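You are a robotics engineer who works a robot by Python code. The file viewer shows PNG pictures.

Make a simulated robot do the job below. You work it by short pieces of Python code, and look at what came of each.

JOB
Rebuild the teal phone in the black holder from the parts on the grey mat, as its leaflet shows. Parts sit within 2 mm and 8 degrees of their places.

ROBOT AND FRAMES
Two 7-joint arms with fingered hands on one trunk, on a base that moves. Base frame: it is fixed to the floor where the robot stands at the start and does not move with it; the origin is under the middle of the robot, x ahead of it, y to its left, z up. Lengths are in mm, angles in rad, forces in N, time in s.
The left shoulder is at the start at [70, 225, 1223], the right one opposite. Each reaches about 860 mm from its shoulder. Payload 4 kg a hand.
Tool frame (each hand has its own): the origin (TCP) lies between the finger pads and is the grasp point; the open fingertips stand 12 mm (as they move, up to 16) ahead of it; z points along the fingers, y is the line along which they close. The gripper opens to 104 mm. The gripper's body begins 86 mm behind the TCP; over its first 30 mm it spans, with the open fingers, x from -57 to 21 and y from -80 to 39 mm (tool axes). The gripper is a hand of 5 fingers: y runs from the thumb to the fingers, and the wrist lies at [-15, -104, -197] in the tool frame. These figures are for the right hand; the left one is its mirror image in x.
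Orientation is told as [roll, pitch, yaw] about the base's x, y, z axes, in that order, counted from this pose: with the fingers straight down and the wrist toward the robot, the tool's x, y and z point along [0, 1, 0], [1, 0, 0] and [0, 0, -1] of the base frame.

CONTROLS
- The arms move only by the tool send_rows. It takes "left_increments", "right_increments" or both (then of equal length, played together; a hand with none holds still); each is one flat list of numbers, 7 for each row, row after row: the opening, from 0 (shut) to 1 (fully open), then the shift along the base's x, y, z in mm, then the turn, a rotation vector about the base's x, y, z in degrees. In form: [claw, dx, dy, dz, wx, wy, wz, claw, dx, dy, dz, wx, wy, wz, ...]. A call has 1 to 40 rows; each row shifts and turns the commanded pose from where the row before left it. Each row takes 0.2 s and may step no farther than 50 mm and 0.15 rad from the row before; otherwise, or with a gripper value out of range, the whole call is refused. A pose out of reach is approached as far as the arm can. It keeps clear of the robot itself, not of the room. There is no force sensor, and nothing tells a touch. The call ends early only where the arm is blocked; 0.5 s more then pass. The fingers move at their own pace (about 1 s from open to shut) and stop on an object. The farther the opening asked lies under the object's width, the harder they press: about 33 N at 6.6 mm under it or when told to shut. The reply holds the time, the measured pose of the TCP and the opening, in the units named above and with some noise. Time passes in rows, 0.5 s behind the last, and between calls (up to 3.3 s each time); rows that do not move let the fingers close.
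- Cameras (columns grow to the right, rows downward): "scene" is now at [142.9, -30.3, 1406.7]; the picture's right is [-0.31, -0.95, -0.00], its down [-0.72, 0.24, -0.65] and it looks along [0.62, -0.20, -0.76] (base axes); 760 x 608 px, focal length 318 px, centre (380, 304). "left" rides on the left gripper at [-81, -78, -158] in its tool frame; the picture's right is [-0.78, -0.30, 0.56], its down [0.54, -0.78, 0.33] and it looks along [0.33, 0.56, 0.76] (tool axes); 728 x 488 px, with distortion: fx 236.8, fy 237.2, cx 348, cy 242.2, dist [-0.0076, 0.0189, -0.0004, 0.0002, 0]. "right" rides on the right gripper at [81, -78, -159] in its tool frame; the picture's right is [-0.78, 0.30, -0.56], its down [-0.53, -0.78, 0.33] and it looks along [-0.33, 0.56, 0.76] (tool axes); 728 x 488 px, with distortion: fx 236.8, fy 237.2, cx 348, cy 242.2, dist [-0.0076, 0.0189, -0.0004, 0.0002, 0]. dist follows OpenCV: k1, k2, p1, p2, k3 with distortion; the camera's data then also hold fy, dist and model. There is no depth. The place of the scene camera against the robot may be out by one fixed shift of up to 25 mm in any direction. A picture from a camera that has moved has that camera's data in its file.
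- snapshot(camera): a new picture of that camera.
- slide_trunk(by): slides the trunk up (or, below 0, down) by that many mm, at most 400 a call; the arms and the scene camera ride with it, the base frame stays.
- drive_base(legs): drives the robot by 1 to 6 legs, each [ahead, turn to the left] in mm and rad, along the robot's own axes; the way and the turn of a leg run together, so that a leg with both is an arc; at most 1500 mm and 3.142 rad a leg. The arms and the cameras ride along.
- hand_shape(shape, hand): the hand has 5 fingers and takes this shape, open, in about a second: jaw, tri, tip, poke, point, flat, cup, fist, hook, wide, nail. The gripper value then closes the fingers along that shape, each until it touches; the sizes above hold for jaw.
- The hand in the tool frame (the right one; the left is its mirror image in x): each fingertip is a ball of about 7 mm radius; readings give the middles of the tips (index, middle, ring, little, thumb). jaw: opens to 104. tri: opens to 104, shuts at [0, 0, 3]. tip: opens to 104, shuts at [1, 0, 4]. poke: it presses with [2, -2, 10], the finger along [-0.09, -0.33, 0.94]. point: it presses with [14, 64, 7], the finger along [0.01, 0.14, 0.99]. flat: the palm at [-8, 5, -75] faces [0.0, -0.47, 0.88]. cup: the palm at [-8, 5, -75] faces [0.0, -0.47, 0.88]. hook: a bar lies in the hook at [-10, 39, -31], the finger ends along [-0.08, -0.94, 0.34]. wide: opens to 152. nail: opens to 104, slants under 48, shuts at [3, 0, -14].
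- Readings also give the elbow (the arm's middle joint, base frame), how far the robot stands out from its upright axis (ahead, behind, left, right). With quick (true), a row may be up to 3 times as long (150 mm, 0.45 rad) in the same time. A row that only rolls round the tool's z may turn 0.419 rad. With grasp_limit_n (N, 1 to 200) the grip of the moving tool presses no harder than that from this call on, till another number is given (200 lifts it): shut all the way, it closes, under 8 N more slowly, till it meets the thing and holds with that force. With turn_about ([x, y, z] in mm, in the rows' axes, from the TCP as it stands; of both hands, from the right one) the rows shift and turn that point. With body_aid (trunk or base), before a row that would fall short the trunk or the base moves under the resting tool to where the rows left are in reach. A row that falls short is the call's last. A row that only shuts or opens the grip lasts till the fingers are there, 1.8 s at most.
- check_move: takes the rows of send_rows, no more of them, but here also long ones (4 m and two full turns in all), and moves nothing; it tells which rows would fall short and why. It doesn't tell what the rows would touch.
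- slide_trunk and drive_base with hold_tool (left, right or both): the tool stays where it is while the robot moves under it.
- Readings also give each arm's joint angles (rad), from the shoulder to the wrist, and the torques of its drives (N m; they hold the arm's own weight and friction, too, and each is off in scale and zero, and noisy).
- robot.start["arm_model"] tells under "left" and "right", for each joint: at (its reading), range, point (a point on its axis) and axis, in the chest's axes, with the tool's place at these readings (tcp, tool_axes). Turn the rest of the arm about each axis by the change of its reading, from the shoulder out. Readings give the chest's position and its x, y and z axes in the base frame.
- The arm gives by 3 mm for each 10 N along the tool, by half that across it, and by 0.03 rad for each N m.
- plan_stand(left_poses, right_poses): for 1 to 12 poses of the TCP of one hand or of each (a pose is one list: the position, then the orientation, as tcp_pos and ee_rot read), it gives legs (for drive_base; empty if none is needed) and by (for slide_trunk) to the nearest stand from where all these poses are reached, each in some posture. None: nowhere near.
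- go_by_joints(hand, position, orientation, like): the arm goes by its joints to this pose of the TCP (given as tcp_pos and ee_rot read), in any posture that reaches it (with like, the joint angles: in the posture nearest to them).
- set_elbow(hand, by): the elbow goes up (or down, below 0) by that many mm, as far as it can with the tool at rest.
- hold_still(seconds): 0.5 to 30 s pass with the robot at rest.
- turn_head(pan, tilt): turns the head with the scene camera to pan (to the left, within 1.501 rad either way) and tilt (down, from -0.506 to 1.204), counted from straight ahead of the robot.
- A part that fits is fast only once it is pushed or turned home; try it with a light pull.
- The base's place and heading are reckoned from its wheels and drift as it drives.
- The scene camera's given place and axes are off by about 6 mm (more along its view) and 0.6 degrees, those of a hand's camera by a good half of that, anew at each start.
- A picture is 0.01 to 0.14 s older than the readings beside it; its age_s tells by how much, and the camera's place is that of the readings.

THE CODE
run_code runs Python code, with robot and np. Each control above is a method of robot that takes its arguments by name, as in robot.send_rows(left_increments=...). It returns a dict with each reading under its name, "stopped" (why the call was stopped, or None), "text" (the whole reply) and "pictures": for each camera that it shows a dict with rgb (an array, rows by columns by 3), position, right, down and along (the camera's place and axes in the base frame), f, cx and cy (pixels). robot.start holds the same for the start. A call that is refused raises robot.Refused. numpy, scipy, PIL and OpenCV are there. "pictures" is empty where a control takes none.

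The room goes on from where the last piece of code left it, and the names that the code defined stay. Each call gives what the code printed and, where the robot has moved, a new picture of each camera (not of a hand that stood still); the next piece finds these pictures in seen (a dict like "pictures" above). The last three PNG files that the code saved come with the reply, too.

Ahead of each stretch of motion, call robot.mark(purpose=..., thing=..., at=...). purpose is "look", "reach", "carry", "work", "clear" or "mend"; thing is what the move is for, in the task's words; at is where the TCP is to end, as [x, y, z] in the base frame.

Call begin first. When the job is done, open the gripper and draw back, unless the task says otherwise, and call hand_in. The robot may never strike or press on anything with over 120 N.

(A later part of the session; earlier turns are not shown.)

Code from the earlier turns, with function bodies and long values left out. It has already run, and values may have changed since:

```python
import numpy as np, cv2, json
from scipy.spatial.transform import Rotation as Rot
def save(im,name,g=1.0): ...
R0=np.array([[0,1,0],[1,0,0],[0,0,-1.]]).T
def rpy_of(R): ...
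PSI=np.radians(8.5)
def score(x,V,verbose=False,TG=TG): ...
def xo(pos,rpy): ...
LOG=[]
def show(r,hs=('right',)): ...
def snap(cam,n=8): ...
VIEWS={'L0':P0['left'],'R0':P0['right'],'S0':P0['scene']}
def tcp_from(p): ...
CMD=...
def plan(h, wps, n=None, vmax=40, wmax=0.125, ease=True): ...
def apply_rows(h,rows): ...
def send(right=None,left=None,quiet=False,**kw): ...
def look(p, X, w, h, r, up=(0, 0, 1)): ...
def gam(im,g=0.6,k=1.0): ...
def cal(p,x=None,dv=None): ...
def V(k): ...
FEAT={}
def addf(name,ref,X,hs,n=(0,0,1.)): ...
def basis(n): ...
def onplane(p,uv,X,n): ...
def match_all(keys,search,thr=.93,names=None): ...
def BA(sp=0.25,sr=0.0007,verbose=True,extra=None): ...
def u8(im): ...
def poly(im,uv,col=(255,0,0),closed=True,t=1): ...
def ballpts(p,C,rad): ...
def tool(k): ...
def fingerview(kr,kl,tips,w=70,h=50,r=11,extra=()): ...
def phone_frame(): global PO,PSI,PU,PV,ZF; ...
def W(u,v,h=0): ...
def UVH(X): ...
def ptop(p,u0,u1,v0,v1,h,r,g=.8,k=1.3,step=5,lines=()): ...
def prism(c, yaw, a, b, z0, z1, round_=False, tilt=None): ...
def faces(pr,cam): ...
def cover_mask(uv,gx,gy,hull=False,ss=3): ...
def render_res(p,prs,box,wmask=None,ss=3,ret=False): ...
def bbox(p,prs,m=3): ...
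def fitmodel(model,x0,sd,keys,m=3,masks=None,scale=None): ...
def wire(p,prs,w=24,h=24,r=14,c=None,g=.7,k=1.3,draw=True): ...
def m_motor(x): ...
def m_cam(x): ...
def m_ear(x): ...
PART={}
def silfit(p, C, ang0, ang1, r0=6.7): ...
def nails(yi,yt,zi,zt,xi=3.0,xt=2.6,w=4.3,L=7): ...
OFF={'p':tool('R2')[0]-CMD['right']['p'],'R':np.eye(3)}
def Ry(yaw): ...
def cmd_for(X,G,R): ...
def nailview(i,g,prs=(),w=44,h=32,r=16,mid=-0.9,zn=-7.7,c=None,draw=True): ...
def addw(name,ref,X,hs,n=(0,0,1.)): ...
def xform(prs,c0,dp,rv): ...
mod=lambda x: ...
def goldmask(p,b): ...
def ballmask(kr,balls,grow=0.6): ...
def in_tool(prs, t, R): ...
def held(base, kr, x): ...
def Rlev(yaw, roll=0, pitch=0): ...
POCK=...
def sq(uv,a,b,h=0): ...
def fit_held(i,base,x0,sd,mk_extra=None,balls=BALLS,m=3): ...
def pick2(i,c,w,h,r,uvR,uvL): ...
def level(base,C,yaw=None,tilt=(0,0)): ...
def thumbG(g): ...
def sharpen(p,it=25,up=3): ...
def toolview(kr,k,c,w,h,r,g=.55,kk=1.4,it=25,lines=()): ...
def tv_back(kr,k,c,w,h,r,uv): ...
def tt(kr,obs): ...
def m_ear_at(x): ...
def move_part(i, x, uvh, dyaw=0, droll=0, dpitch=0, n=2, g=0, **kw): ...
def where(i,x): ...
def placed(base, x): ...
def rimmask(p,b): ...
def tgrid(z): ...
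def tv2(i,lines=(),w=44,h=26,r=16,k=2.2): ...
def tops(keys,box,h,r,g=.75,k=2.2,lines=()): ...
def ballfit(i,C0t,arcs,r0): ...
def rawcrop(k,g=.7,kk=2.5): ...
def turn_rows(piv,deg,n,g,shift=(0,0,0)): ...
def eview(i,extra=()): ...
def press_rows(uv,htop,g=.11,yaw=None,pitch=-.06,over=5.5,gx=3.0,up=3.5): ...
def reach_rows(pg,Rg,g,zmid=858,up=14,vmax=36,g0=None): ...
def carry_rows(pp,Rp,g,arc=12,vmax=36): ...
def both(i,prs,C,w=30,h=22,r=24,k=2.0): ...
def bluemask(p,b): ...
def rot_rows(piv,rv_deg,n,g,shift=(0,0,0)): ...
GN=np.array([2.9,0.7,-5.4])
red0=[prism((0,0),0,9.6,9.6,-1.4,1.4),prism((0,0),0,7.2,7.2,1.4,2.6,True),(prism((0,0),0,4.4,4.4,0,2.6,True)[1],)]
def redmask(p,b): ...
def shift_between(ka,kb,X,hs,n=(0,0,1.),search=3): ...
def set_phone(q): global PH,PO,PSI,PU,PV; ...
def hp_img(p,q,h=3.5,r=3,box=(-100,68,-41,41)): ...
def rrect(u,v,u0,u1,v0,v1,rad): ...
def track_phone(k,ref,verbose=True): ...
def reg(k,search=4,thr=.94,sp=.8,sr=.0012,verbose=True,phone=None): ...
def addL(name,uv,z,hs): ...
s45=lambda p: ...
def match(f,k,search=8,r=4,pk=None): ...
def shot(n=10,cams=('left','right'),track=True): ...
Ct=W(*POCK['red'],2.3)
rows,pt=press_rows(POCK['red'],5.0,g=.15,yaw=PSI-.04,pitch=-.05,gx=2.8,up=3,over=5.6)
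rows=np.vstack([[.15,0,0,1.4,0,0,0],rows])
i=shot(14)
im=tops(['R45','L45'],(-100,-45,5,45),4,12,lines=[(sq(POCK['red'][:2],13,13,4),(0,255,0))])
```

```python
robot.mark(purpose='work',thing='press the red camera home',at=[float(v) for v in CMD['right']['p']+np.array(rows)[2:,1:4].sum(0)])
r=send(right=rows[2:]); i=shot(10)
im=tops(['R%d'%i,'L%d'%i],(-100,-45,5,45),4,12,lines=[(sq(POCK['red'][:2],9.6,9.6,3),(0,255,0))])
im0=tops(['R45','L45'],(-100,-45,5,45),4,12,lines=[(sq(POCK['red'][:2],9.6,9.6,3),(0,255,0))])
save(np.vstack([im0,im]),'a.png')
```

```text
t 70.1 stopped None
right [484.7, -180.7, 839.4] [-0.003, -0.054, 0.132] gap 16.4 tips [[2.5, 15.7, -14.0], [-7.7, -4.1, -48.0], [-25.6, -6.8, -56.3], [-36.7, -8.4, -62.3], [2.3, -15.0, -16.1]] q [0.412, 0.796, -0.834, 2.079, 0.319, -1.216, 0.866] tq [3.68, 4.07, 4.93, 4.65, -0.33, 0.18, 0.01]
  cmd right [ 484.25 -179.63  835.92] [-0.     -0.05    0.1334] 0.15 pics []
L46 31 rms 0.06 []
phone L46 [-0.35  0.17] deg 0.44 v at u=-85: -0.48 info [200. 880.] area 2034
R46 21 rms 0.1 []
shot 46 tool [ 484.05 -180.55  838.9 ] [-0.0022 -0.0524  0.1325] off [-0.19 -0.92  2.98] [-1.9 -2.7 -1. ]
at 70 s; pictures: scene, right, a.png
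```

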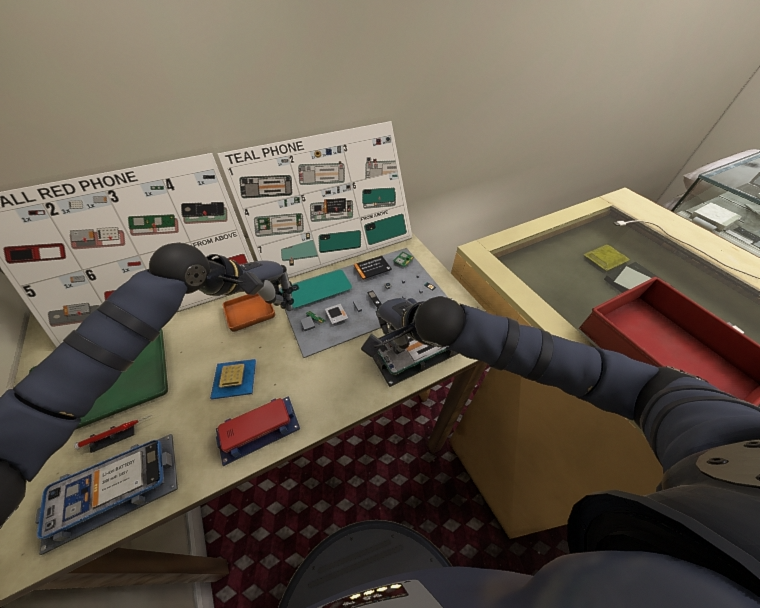

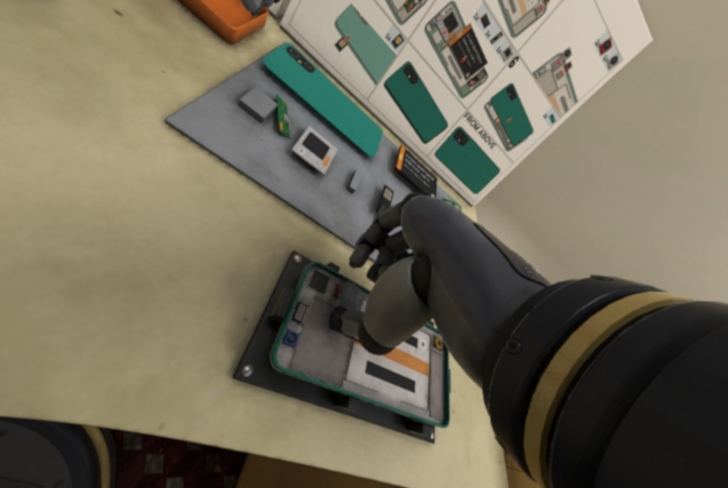

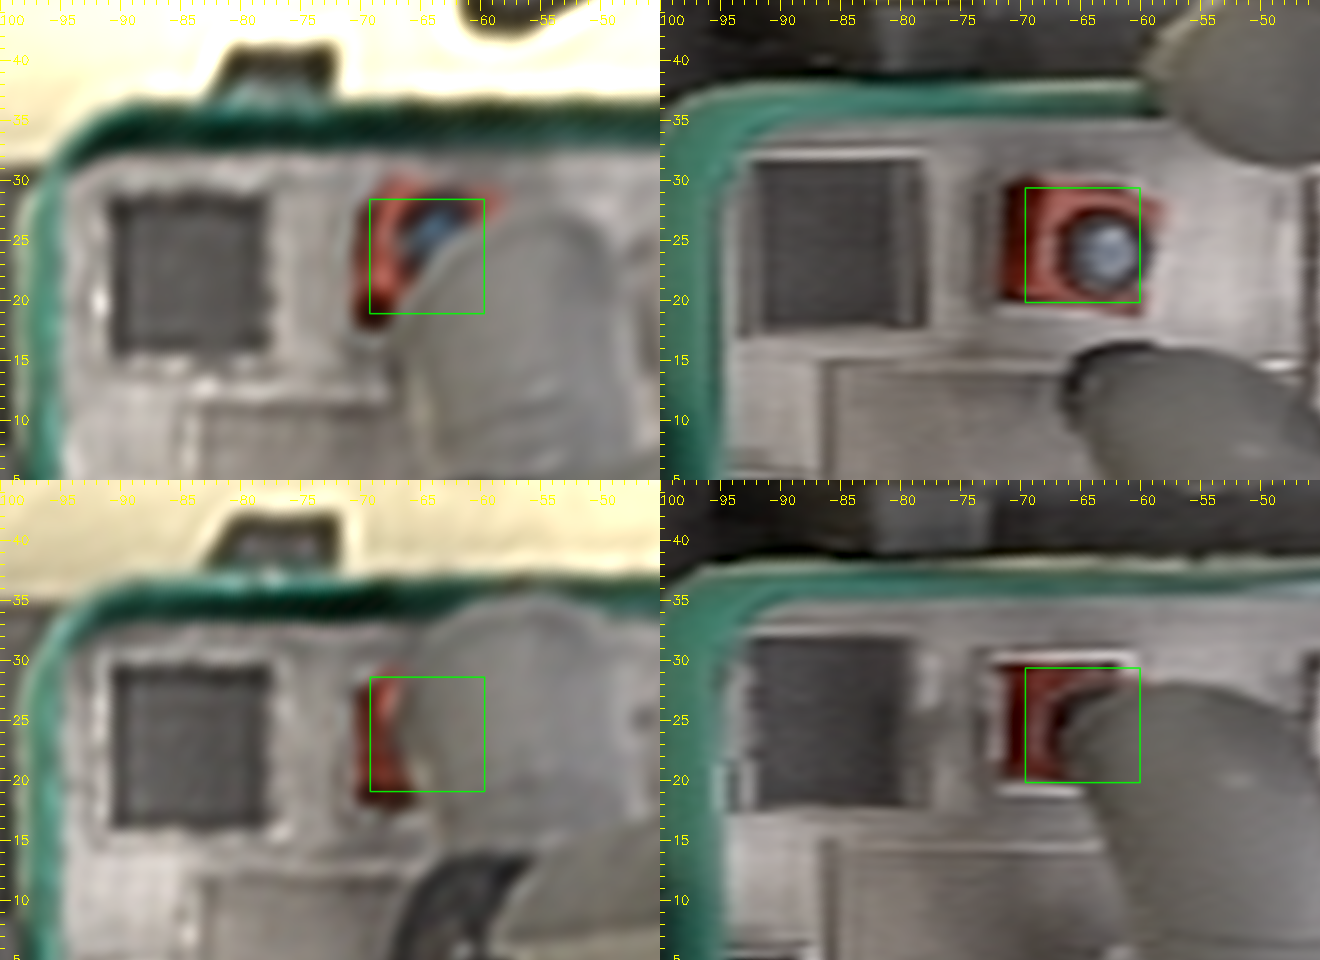

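```python
for L in LOG[-14:]:
    c=L.get('cmd_right')
    if c: print(round(L.get('time',L.get('t',0)),1) if isinstance(L.get('time',L.get('t',0)),(int,float)) else '', c['p'].round(2),rpy_of(c['R']).round(3),round(c['g'],3), UVH(c['p']+c['R']@GN).round(1))
print(LOG[-1].keys())
for k in range(38,47):
    try: t,R=tool('R%d'%k); print(k,t.round(2),UVH(t+R@GN).round(2),(t+R@GN).round(2),rpy_of(R).round(3),(t-VIEWS['R%d'%k]['cmd']['p']).round(2))
    except Exception as e: print(k,e)
x=PART['silver']
save(np.hstack([wire(sharpen(V(k),20 if k[0]=='R' else 4),m_cam(x),30,24,16,None,.7,2.0) for k in ['L46','L38','R40']]),'a.png')
```

```text
0 [ 424.1  -164.38  837.53] [-0.004  0.07   0.112] 0.024 [-89.3 -17.8   2. ]
0 [ 424.87 -164.2   837.69] [ 0.003 -0.052  0.112] 0.024 [-89.4 -17.7   2.3]
0 [ 424.87 -164.2   838.39] [ 0.003 -0.052  0.112] 0.085 [-89.4 -17.7   3. ]
0 [ 435.89 -162.71  836.22] [-0.    -0.04   0.125] 0.12 [-89.   -6.5   0.8]
0 [ 647.83 -276.34  826.51] [-0.    -0.087  0.113] 0.12 [ 59.4 182.5  -8.9]
0 [ 647.83 -275.94  826.91] [-0.    -0.087  0.113] 0.04 [ 59.  182.6  -8.5]
0 [ 647.83 -275.94  848.91] [-0.    -0.087  0.113] 0.04 [ 59.  182.6  13.5]
0 [ 471.7  -181.69  843.23] [-0.    -0.087  0.113] 0.04 [-64.1  25.3   7.8]
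0 [ 471.24 -181.5   839.28] [-0.    -0.087  0.104] 0.04 [-64.4  24.9   3.9]
0 [ 471.26 -181.34  836.88] [-0.    -0.087  0.104] 0.04 [-64.5  24.9   1.5]
0 [ 471.71 -181.26  837.57] [ 0.005 -0.157  0.103] 0.04 [-64.5  25.    2.2]
0 [ 471.71 -181.26  837.97] [ 0.005 -0.157  0.103] 0.115 [-64.5  25.    2.6]
0 [ 473.17 -181.07  844.52] [ 0.004 -0.148  0.106] 0.15 [-64.5  26.5   9.1]
0 [ 484.25 -179.63  835.92] [-0.    -0.05   0.133] 0.15 [-64.   38.1   0.5]
dict_keys(['stopped', 'text', 'time_s', 'left_tcp_pos', 'left_ee_rot', 'left_finger_gap', 'left_shape', 'left_fingertips', 'left_joint angles', 'left_joint torques', 'left_elbow', 'right_tcp_pos', 'right_ee_rot', 'right_finger_gap', 'right_shape', 'right_fingertips', 'right_joint angles', 'right_joint torques', 'right_elbow', "right joints allow a turn about the tool's z of", 'trunk travel left (down, up)', 'robot x, y, heading', 'stands out', 'chest position', 'chest axes', 'head pan, tilt', 'cmd_right'])
38 [ 647.96 -277.    825.29] [ 60.03 182.57 -10.14] [ 647.89 -274.08  830.73] [-0.001 -0.083  0.109] [ 0.12 -0.65 -1.22]
39 [ 648.33 -275.91  825.43] [ 59.03 183.13 -10.  ] [ 648.26 -273.    830.87] [-0.001 -0.083  0.109] [ 0.5   0.03 -1.48]
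40 [ 471.1  -182.47  843.21] [-63.47  24.57   7.78] [ 471.03 -179.55  848.64] [-0.002 -0.084  0.108] [-0.6  -0.78 -0.02]
41 [ 471.09 -182.35  839.3 ] [-63.58  24.59   3.88] [ 471.03 -179.44  844.74] [ 0.    -0.086  0.102] [-0.15 -0.85  0.02]
42 [ 471.07 -182.24  839.14] [-63.69  24.58   3.71] [ 471.   -179.33  844.58] [-0.    -0.087  0.1  ] [-0.2  -0.9   2.26]
43 [ 471.38 -181.89  838.17] [-63.95  24.57   2.78] [ 470.94 -179.08  843.64] [ 0.011 -0.157  0.099] [-0.33 -0.62  0.6 ]
44 [ 471.06 -181.82  837.59] [-64.06  24.26   2.2 ] [ 470.62 -179.02  843.06] [ 0.011 -0.157  0.099] [-0.65 -0.56 -0.38]
45 [ 473.66 -181.76  843.38] [-63.73  26.84   7.97] [ 473.22 -178.91  848.83] [ 0.003 -0.153  0.109] [ 0.5  -0.68 -1.14]
46 [ 484.05 -180.55  838.9 ] [-63.14  37.76   3.46] [ 484.08 -177.61  844.32] [-0.002 -0.052  0.132] [-0.19 -0.92  2.98]
at 70 s; pictures: a.png
```

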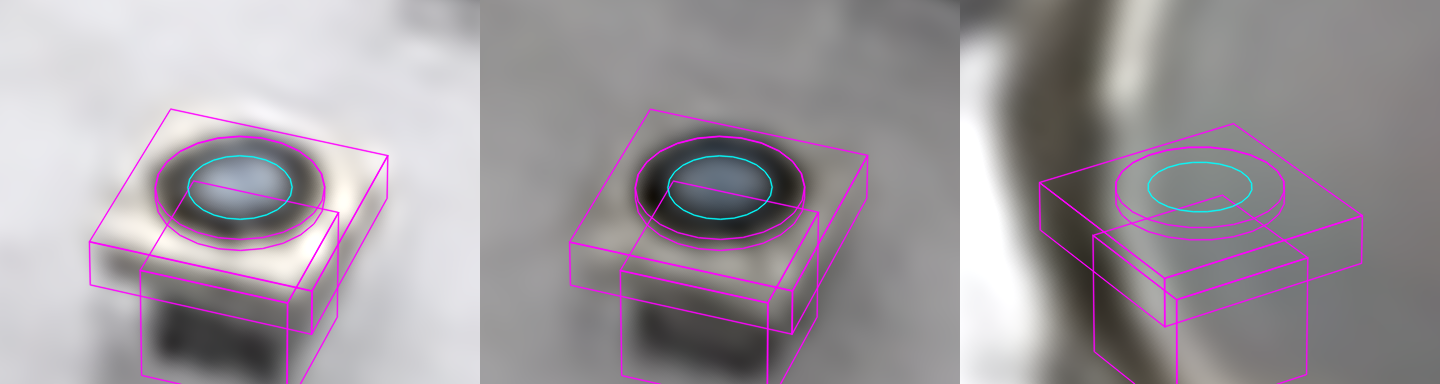

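```python
FEAT['silver']['static']=False
xs=PART['silver']; OFF['p']=np.array([.25,-.45,-1.3])
Rg=Rlev(.174-.058,0,-.087); pg=cmd_for([xs[0],xs[1],831.2],[2.9,.5,-5.4],Rg); print(pg)
rows=reach_rows(pg,Rg,.18,zmid=856,up=13,g0=.16); print(np.round(rows,1))
robot.mark(purpose='reach',thing='silver camera',at=[float(v) for v in pg])
r=send(right=rows); i=shot(10)
save(nailview(i,None,m_cam(xs),c=np.array([xs[0],xs[1],832])),'a.png')
t,R=tool('R%d'%i); print((t+R@GN).round(2))
save(tops(['L%d'%i,'L45'],(-100,-45,5,45),4,12,lines=[(sq(POCK['red'][:2],9.6,9.6,2.8),(0,255,0))]),'b.png')
```

```text
[ 641.31646999 -232.33062814  827.07697827]
[[  0.2   0.    0.    8.5   0.    0.    0. ]
 [  0.2   1.4  -0.5   5.8   0.   -0.1  -0. ]
 [  0.2  16.1  -5.4   3.    0.   -0.3  -0.1]
 [  0.2  30.5 -10.2   2.    0.   -0.3  -0.2]
 [  0.2  31.4 -10.5   0.7   0.   -0.3  -0.2]
 [  0.2  31.7 -10.7  -2.    0.   -0.3  -0.2]
 [  0.2  29.8 -10.   -4.8   0.   -0.3  -0.2]
 [  0.2  15.   -5.   -6.    0.   -0.3  -0.1]
 [  0.2   1.   -0.3  -7.8   0.   -0.1  -0. ]
 [  0.2   0.    0.   -8.3   0.    0.    0. ]]
t 72.6 stopped None
right [641.6, -233.3, 827.3] [0.0, -0.083, 0.117] gap 18.2 tips [[2.9, 16.7, -14.1], [-7.7, -4.1, -48.0], [-25.6, -6.8, -56.3], [-36.7, -8.4, -62.3], [2.4, -17.2, -13.9]] q [0.674, 0.644, -0.813, 1.48, 0.536, -0.949, 0.545] tq [8.47, 3.22, 8.26, 7.32, -0.26, 0.49, -0.03]
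  cmd right [ 641.32 -232.33  827.08] [ 0.    -0.087  0.116] 0.18 pics []
L47 26 rms 0.07 []
phone L47 [-0.34  0.02] deg 0.42 v at u=-85: -0.61 info [1272. 3505.] area 10889
R47 13 rms 0.09 []
shot 47 tool [ 640.94 -232.51  825.85] [ 0.0026 -0.0851  0.1154] off [-0.38 -0.18 -1.22] [ 2.4  2.2 -0.4]
[ 640.84 -229.61  831.3 ]
at 73 s; pictures: scene, right, a.png, b.png
```

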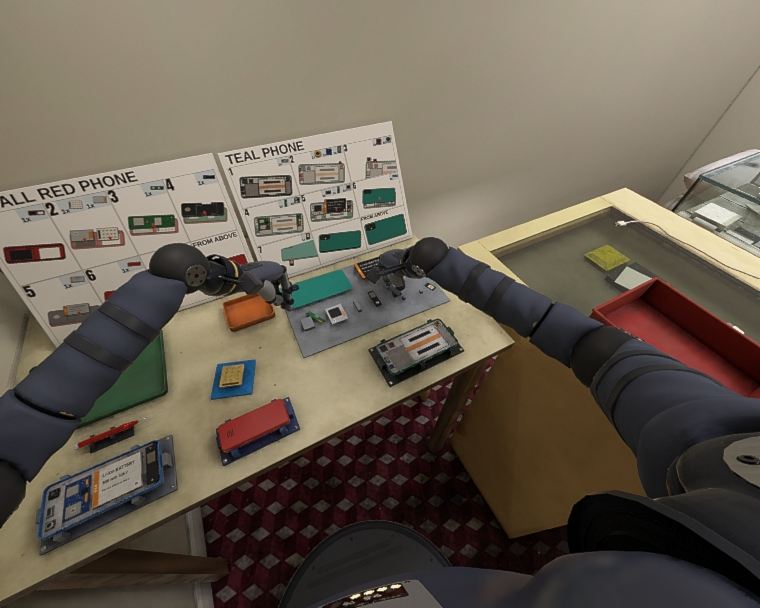

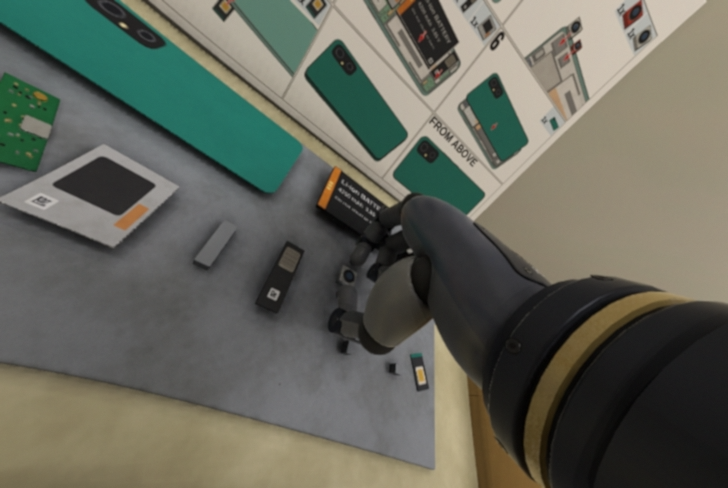

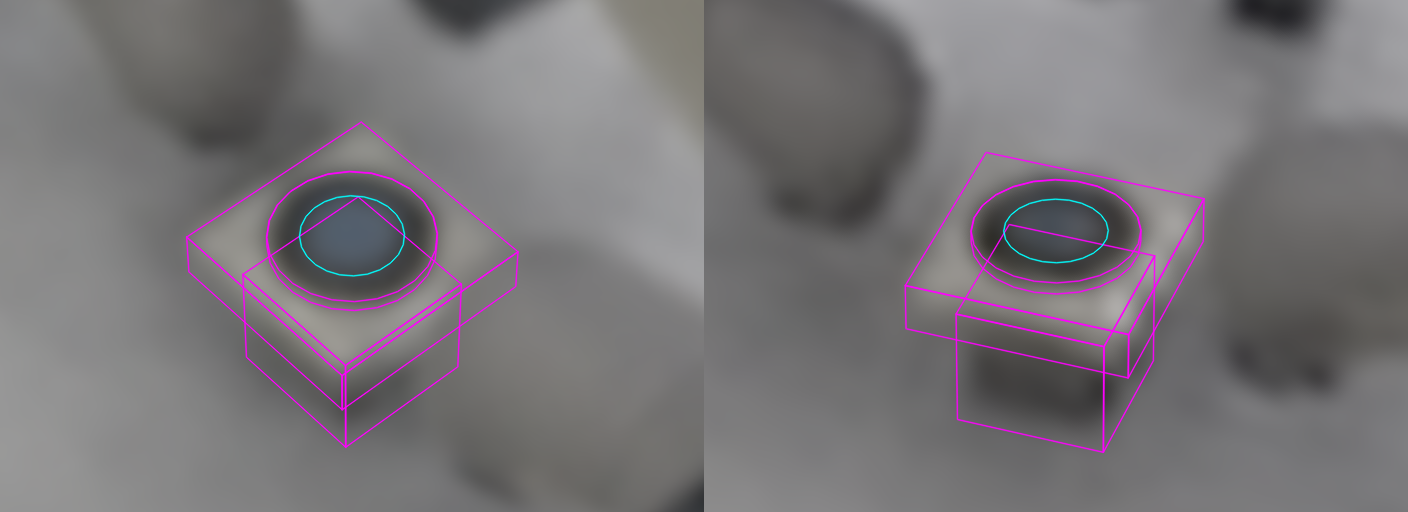

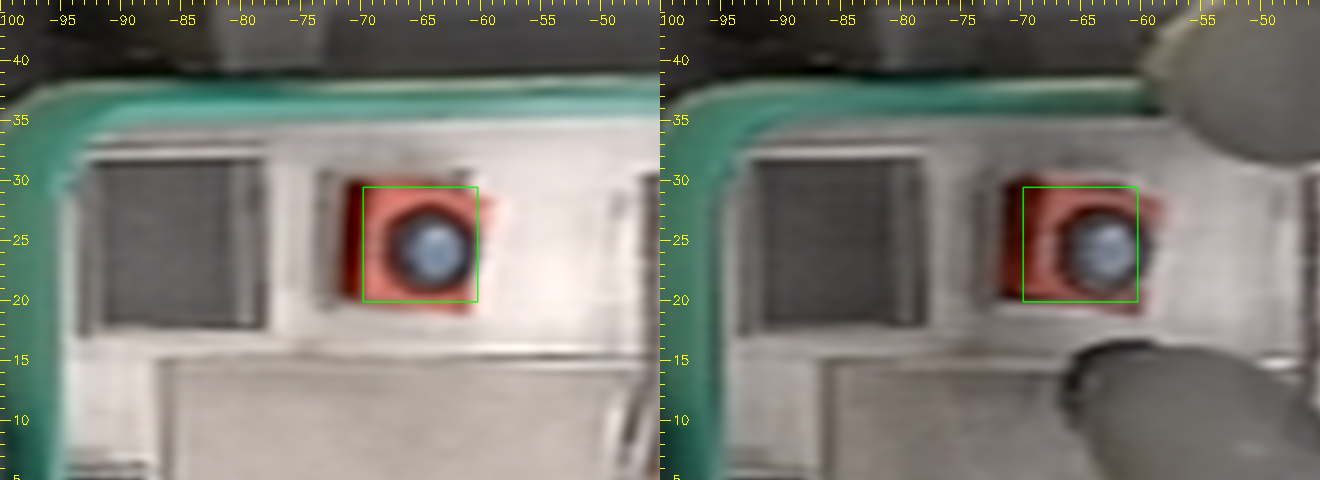

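```python
VIEWS['L47b']=snap('left',40); reg('L47b'); track_phone('L47b','L38')
def redline(yawd,c=(-63.85,24.3),s=9.6,h=2.8):
    a=np.radians(yawd); o=np.array([[-1,-1],[1,-1],[1,1],[-1,1]])*s/2; o=o@np.array([[np.cos(a),np.sin(a)],[-np.sin(a),np.cos(a)]])
    return [W(c[0]+q[0],c[1]+q[1],h) for q in o]
p=sharpen(V('L47b'),10)
a=ptop(p,-76,-52,13,37,2.8,28,.9,1.3); b=ptop(sharpen(V('L38'),10),-76,-52,13,37,2.0,28,.9,1.3)
c=ptop(sharpen(V('L45'),10),-76,-52,13,37,2.8,28,.9,1.8);d=ptop(sharpen(V('L46'),10),-76,-52,13,37,2.8,28,.9,1.8)
save(np.vstack([np.hstack([a,b]),np.hstack([c,d])]),'a.png')
print(UVH(V('L47b')['position']))
```

```text
L47b 26 rms 0.07 []
phone L47b [-0.34  0.01] deg 0.42 v at u=-85: -0.61 info [1270. 3502.] area 10943
[-269.19804476   82.40123497  224.33928626]
at 73 s; pictures: a.png
```

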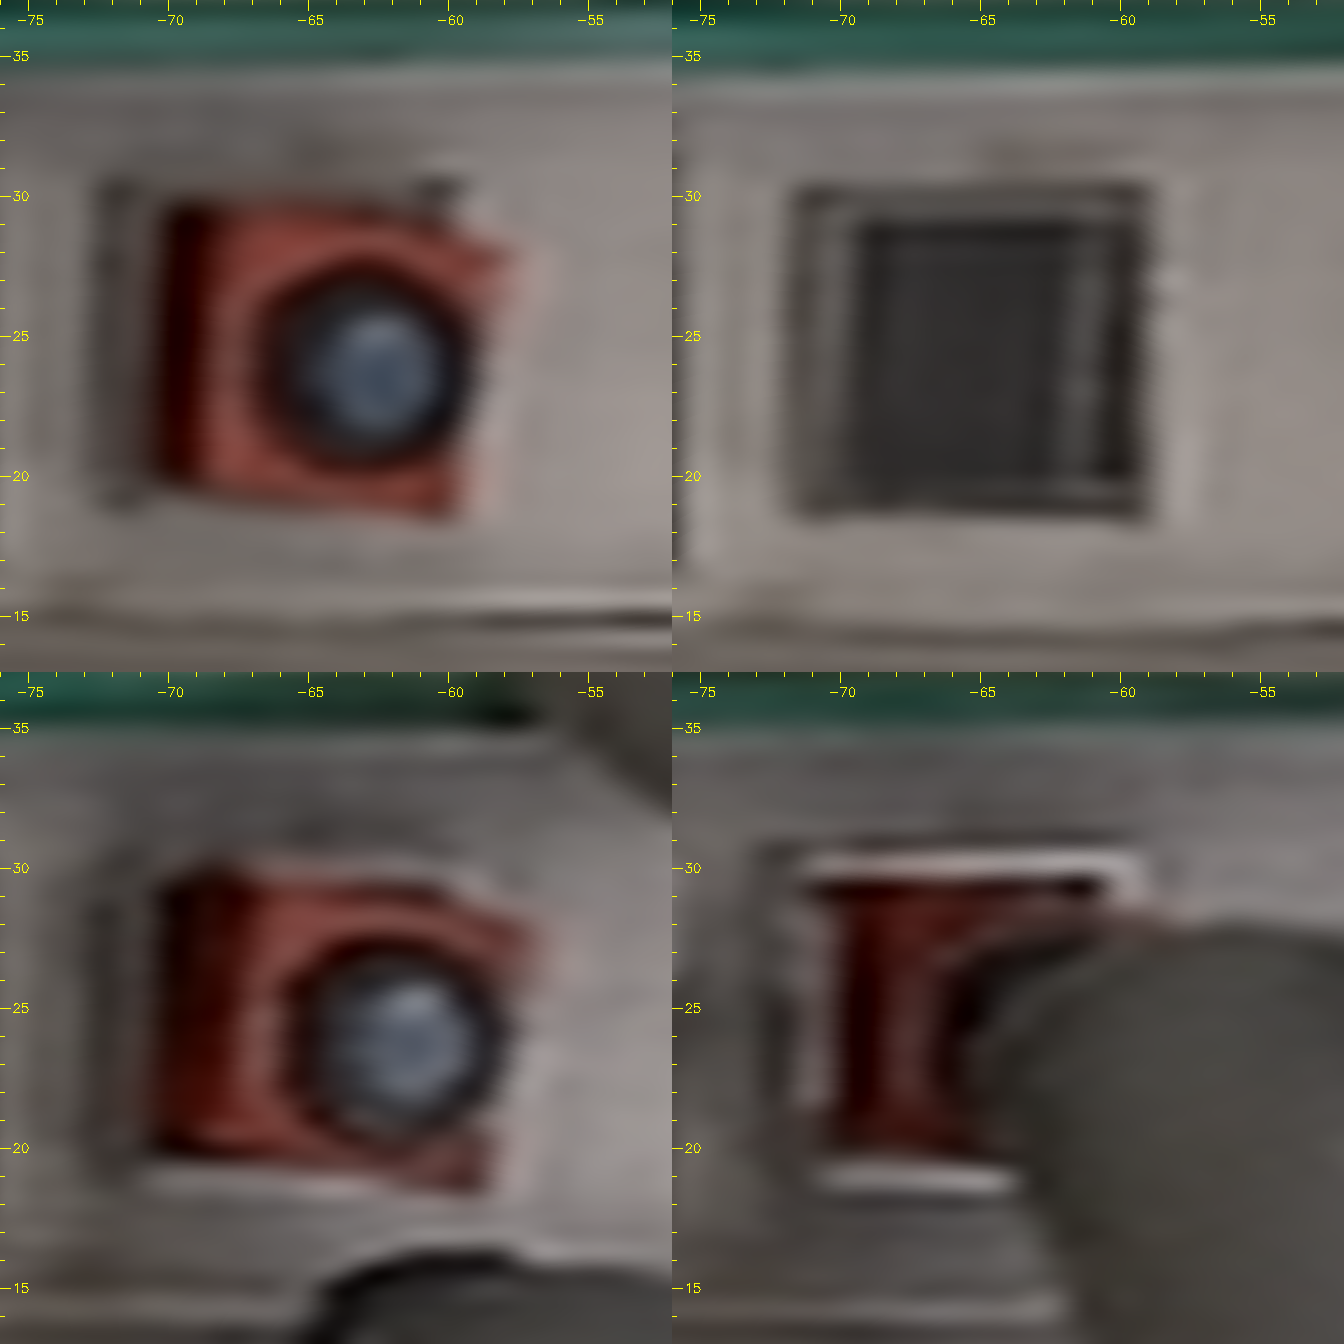

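```python
def redscene(x,inner=10.6,outer=12.6,hr=2.0):
    # x: u v htop yaw side lensh lensD
    c=W(x[0],x[1],0); pc=W(*POCK['red'],0); zt=ZF+x[2]
    return [prism(pc,PSI,outer,outer,ZF,ZF+hr),(prism(pc,PSI,inner,inner,ZF,ZF+hr)[1],),prism(c,PSI+x[3],x[4],x[4],ZF+hr,zt),prism(c,0,x[6],x[6],zt,zt+x[5],True),(prism(c,0,x[7],x[7],0,zt+x[5],True)[1],)]
p=V('L47b')
for y0 in (0,-.12):
    x,e=fitmodel(redscene,[-63.85,24.3,3.0,y0,9.6,1.2,7.2,4.4],[.4,.4,.6,.2,.3,.3,.3,.4],[p],m=2,scale=np.array([.05]*8))
    print(x.round(2),np.degrees(x[3]).round(1),e)
b=bbox(p,redscene(x),2); syn=render_res(p,redscene(x),b,ret=True); x0=x.copy(); x0[3]=0; syn0=render_res(p,redscene(x0),b,ret=True)
print(np.sqrt((render_res(p,redscene(x0),b)**2).mean()),np.sqrt((render_res(p,redscene(x),b)**2).mean()))
I=p['rgb'][b[1]:b[3],b[0]:b[2]]
save(cv2.resize(np.hstack([I,syn,syn0]).astype(np.float32),None,fx=20,fy=20,interpolation=cv2.INTER_CUBIC),'a.png',1.5)
```

```text
[-6.439e+01  2.430e+01  3.120e+00 -6.000e-02  9.990e+00  1.560e+00
  7.120e+00  4.530e+00] -3.6 5.578735495693097
[-6.439e+01  2.430e+01  3.120e+00 -6.000e-02  9.990e+00  1.550e+00
  7.130e+00  4.510e+00] -3.7 5.576497495943577
5.9486539814283494 5.57199055505207
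at 73 s; pictures: a.png
```

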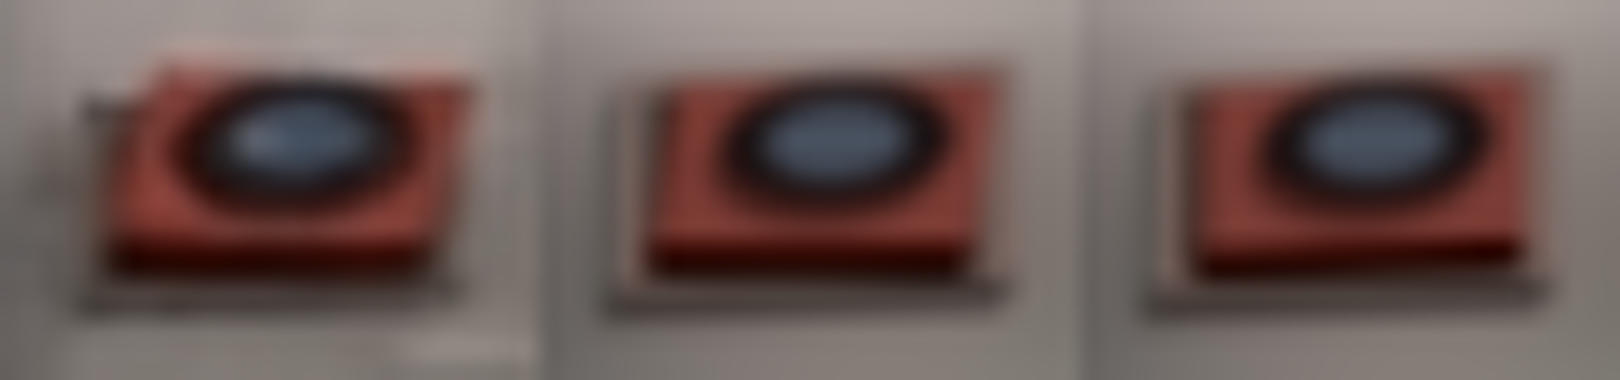

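```python
robot.mark(purpose='reach',thing='silver camera',at=[float(v) for v in CMD['right']['p']])
r=send(right=[[.14,0.15,-0.1,0,0,0,0],[.108,0,0,0,0,0,0],[.075,0,0,0,0,0,0]],grasp_limit_n=3); i=shot(10)
sil0=[prism((0,0),0,14.5,14.5,-1.7,1.7),prism((0,0),0,10.6,10.6,1.7,2.6,True),(prism((0,0),0,6.5,6.5,0,2.6,True)[1],)]
save(nailview(i,None,m_cam(xs),c=np.array([xs[0],xs[1],832])),'a.png')
t,R=tool('R%d'%i); print((t+R@GN).round(2))
```

```text
t 74.5 stopped None
right [641.6, -233.2, 827.8] [-0.001, -0.087, 0.117] gap 10.8 tips [[2.8, 11.6, -14.9], [-9.3, -4.3, -52.6], [-25.1, -7.0, -59.8], [-36.8, -8.6, -64.8], [1.9, -13.7, -14.7]] q [0.674, 0.644, -0.813, 1.48, 0.536, -0.949, 0.545] tq [8.41, 4.09, 7.63, 6.97, -0.28, 0.41, 0.04]
  cmd right [ 641.47 -232.43  827.08] [ 0.    -0.087  0.116] 0.075 pics []
L48 26 rms 0.07 []
phone L48 [-0.34  0.02] deg 0.42 v at u=-85: -0.61 info [1297. 3470.] area 10768
R48 13 rms 0.09 []
shot 48 tool [ 640.99 -232.5   826.3 ] [ 0.0028 -0.0859  0.1154] off [-0.48 -0.07 -0.78] [ 2.6  1.4 -0.4]
[ 640.89 -229.61  831.75]
at 74 s; pictures: scene, right, a.png
```

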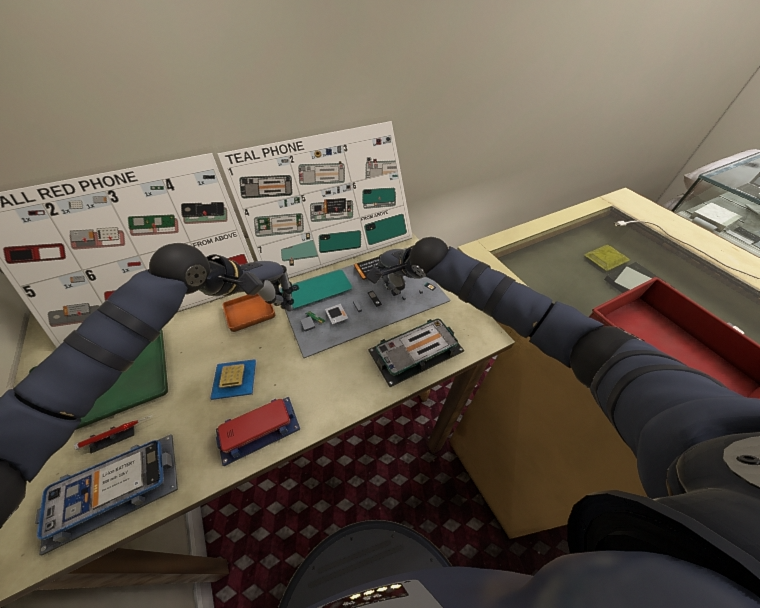

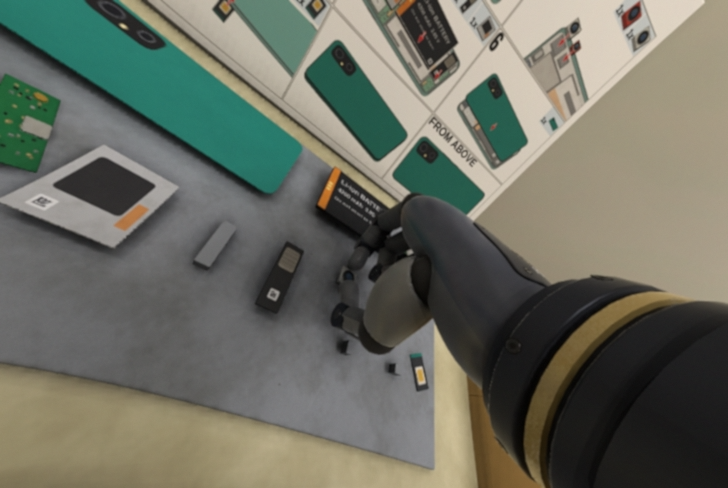

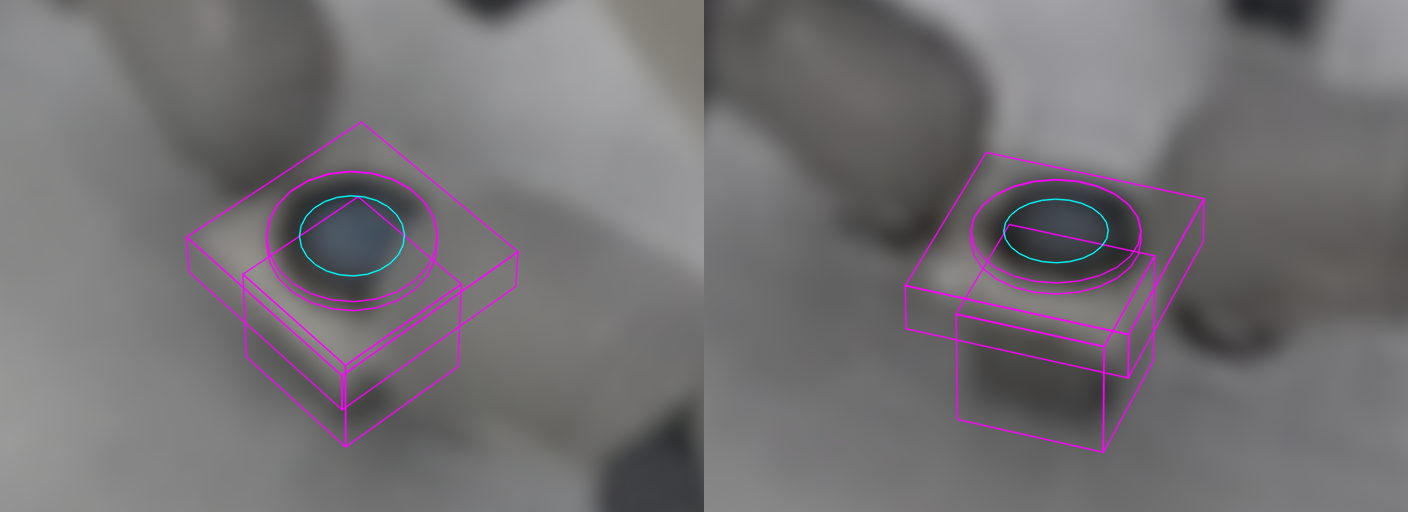

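```python
pp=W(*POCK['silver'],8)
robot.mark(purpose='carry',thing='silver camera',at=[float(v) for v in pp])
r=send(right=[[.075,0,0,3,0,0,0],[.075,0,0,5,0,0,0]]); i=shot(10)
t,R=tool('R48'); x48=np.r_[R.T@(np.array([xs[0],xs[1],831.42])-t),Rot.from_matrix((R@R0.T).T@Rot.from_euler('z',xs[8]).as_matrix()).as_rotvec()]; print(x48.round(3))
t,R=tool('R%d'%i); C=t+R@x48[:3]
save(both(i,held(sil0,'R%d'%i,x48),C,36,26,18,1.6),'a.png')
```

```text
t 75.3 stopped None
right [640.8, -233.6, 835.5] [0.001, -0.087, 0.117] gap 10.8 tips [[2.8, 11.6, -14.9], [-8.3, -3.9, -52.6], [-24.8, -6.5, -60.0], [-36.7, -7.2, -66.0], [1.9, -13.7, -14.7]] q [0.681, 0.649, -0.81, 1.496, 0.543, -0.967, 0.545] tq [9.02, 4.11, 8.71, 7.26, -0.24, 0.33, 0.0]
  cmd right [ 641.47 -232.43  835.08] [ 0.    -0.087  0.116] 0.075 pics []
L49 26 rms 0.07 []
phone L49 [-0.31 -0.  ] deg 0.43 v at u=-85: -0.64 info [1237. 3424.] area 10600
R49 14 rms 0.1 []
shot 49 tool [ 641.11 -232.32  834.05] [ 0.003  -0.0862  0.1156] off [-0.36  0.11 -1.03] [ 2.9  1.2 -0.2]
[ 2.57   1.009 -5.045 -0.     0.086  0.059]
at 75 s; pictures: scene, right, a.png
```

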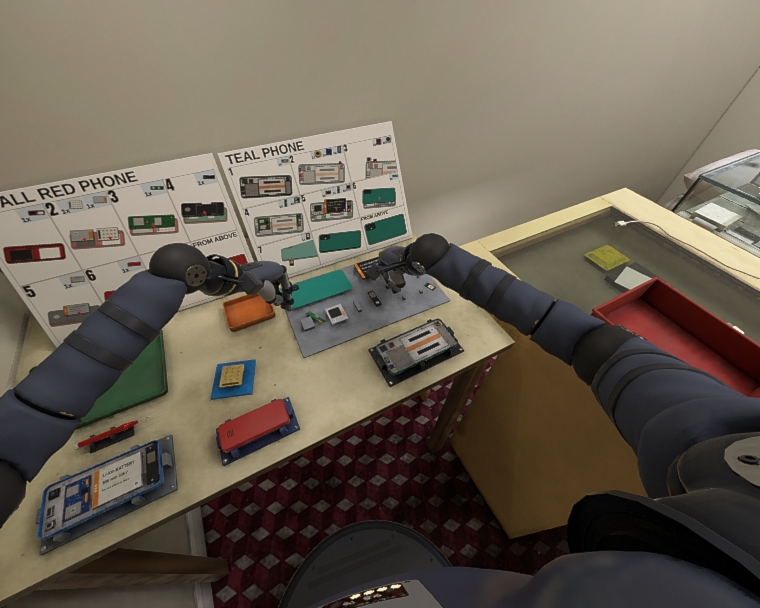

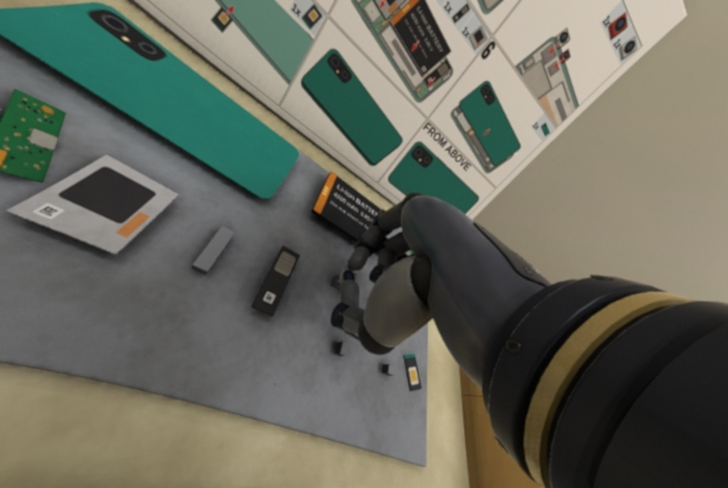

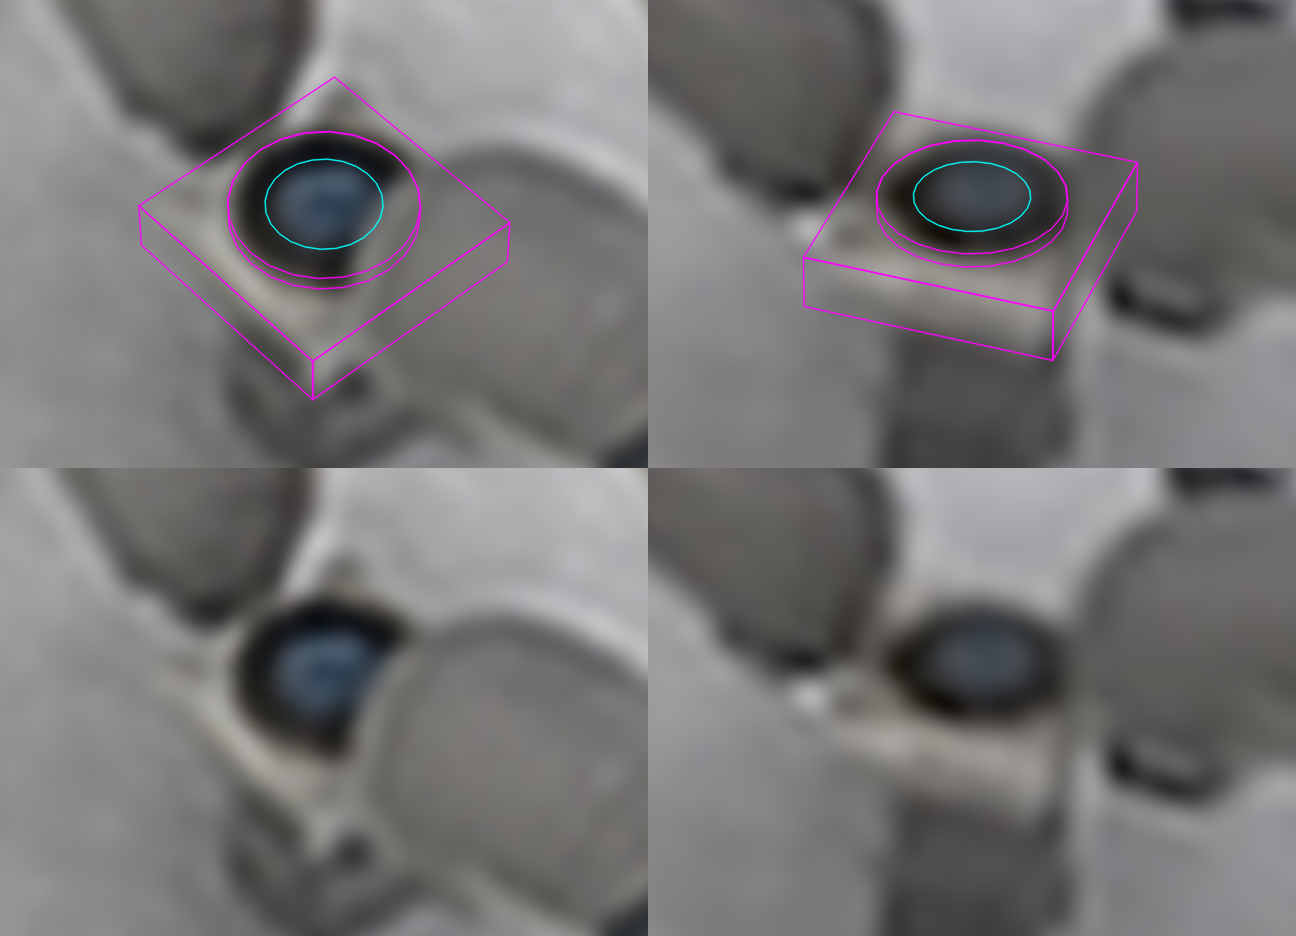

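```python
OFF['p']=np.array([-.5,-.75,-.2])
Rp=Rlev(PSI-.059,0,-.087); xh=x48.copy(); xh[1]-=.25
pp=cmd_for(W(*POCK['silver'],6.6),xh[:3],Rp); print(pp,np.degrees(PSI))
rows=carry_rows(pp,Rp,.075,arc=13); print(np.round(rows,1))
robot.mark(purpose='carry',thing='silver camera',at=[float(v) for v in pp])
r=send(right=rows); i=shot(12)
C=where(i,xh)
save(both(i,held(sil0,'R%d'%i,xh),C,36,26,18,1.6),'a.png')
```

```text
[ 467.75614217 -162.36355389  842.57081812] 9.875086066721934
[[  0.1  -9.6   3.9   3.   -0.    0.   -0. ]
 [  0.1 -15.3   6.2   4.4   0.   -0.   -0. ]
 [  0.1 -19.6   7.9   4.7  -0.   -0.   -0. ]
 [  0.1 -22.5   9.1   3.6   0.   -0.   -0. ]
 [  0.1 -24.2   9.8   1.1   0.   -0.   -0. ]
 [  0.1 -30.2  12.2  -0.3  -0.    0.   -0. ]
 [  0.1 -28.9  11.6  -0.9   0.   -0.   -0. ]
 [  0.1 -18.1   7.3  -1.4  -0.    0.   -0. ]
 [  0.1  -5.2   2.1  -1.6   0.   -0.   -0. ]
 [  0.1  -0.    0.   -5.   -0.   -0.   -0. ]]
t 77.6 stopped None
right [468.1, -163.5, 842.6] [-0.001, -0.084, 0.117] gap 10.8 tips [[2.8, 11.6, -14.9], [-8.3, -3.9, -52.6], [-24.8, -6.5, -60.0], [-36.7, -7.2, -66.0], [1.9, -13.7, -14.7]] q [0.36, 0.766, -0.84, 2.149, 0.213, -1.265, 0.922] tq [4.98, 3.71, 7.1, 7.92, -0.56, 0.35, 0.01]
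  cmd right [ 467.76 -162.36  842.57] [-0.     -0.087   0.1134] 0.075 pics []
L50 31 rms 0.08 []
phone L50 [-0.29  0.07] deg 0.45 v at u=-85: -0.60 info [109. 450.] area 858
R50 16 rms 0.08 []
shot 50 tool [ 467.28 -163.77  841.91] [ 0.0022 -0.0854  0.1153] off [-0.47 -1.41 -0.66] [2.  1.8 2.1]
part uvh [-82.25  24.17   6.14] deg [-0.   0.   0.1]
at 78 s; pictures: scene, right, a.png
```

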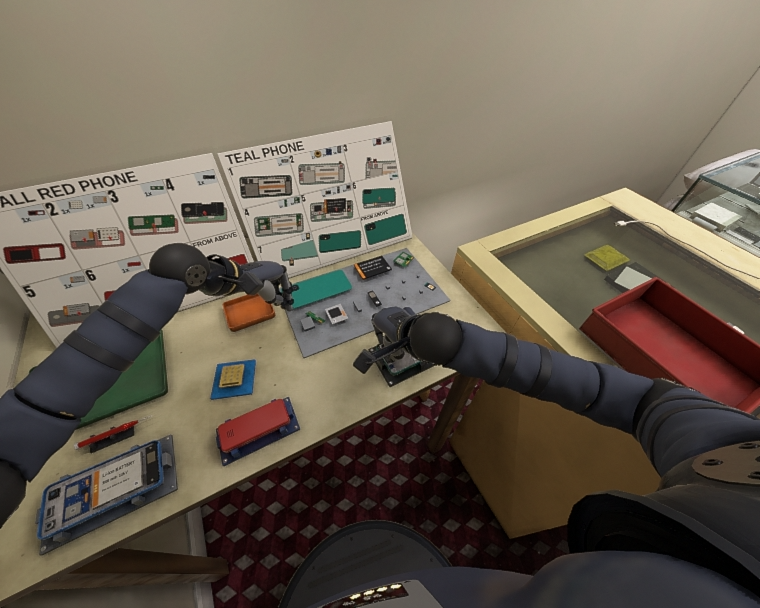

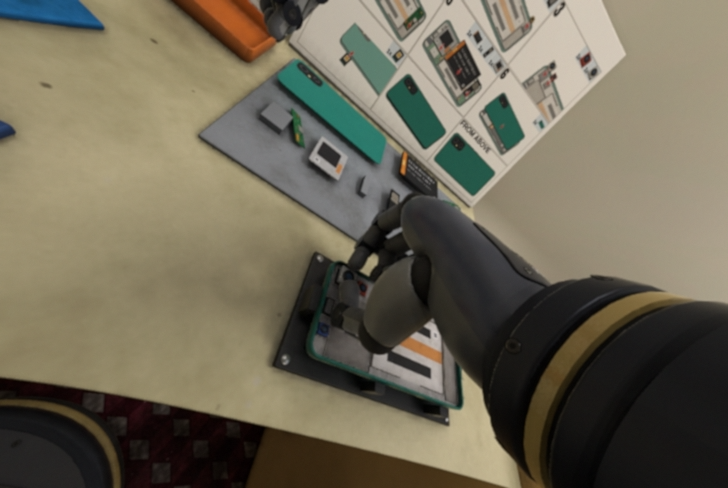

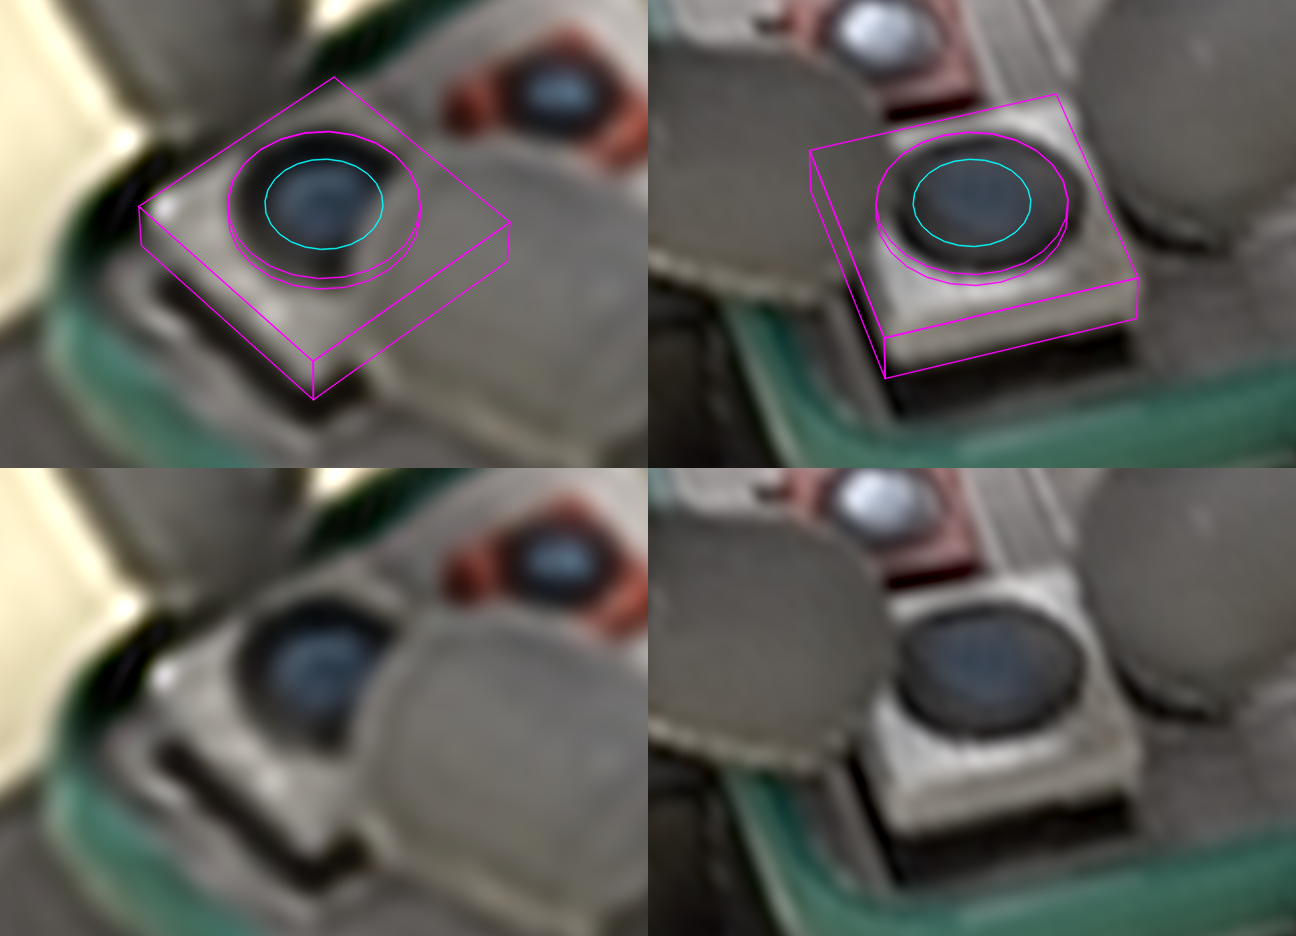

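```python
sil0=[prism((0,0),0,14.3,14.3,-1.7,1.7),prism((0,0),0,10.6,10.6,1.7,2.6,True),(prism((0,0),0,6.5,6.5,0,2.6,True)[1],)]
B2=[(3.0,12.5,-12.3,6.6),(2.2,-13.5,-14,8.0),(1.5,-19,-15,8.0),(3.5,19,-13.5,6.6)]
x,C=fit_held(i,sil0,xh,[1,1,.3,.02,.02,.08],balls=B2,m=1)
sp=[(sq(POCK['silver'],15.2,15.2,2.0),(0,255,0))]
save(both(i,held(sil0,'R%d'%i,x)+[(np.array(sp[0][0]),)],C,36,26,18,1.6),'a.png')
save(np.vstack([tops(['R45','L47b'],(-96,-70,11,37),2,24,lines=sp),tops(['R50','L50'],(-96,-70,11,37),2,24,lines=sp)]),'b.png')
```

```text
in tool [ 2.5   0.39 -5.39  0.04  0.03  0.05] err 8.8 uvh [-82.2   23.77   6.46] tilt deg (about v, about left, yaw) [ 2.4 -3.  -0.1]
at 78 s; pictures: a.png, b.png
```

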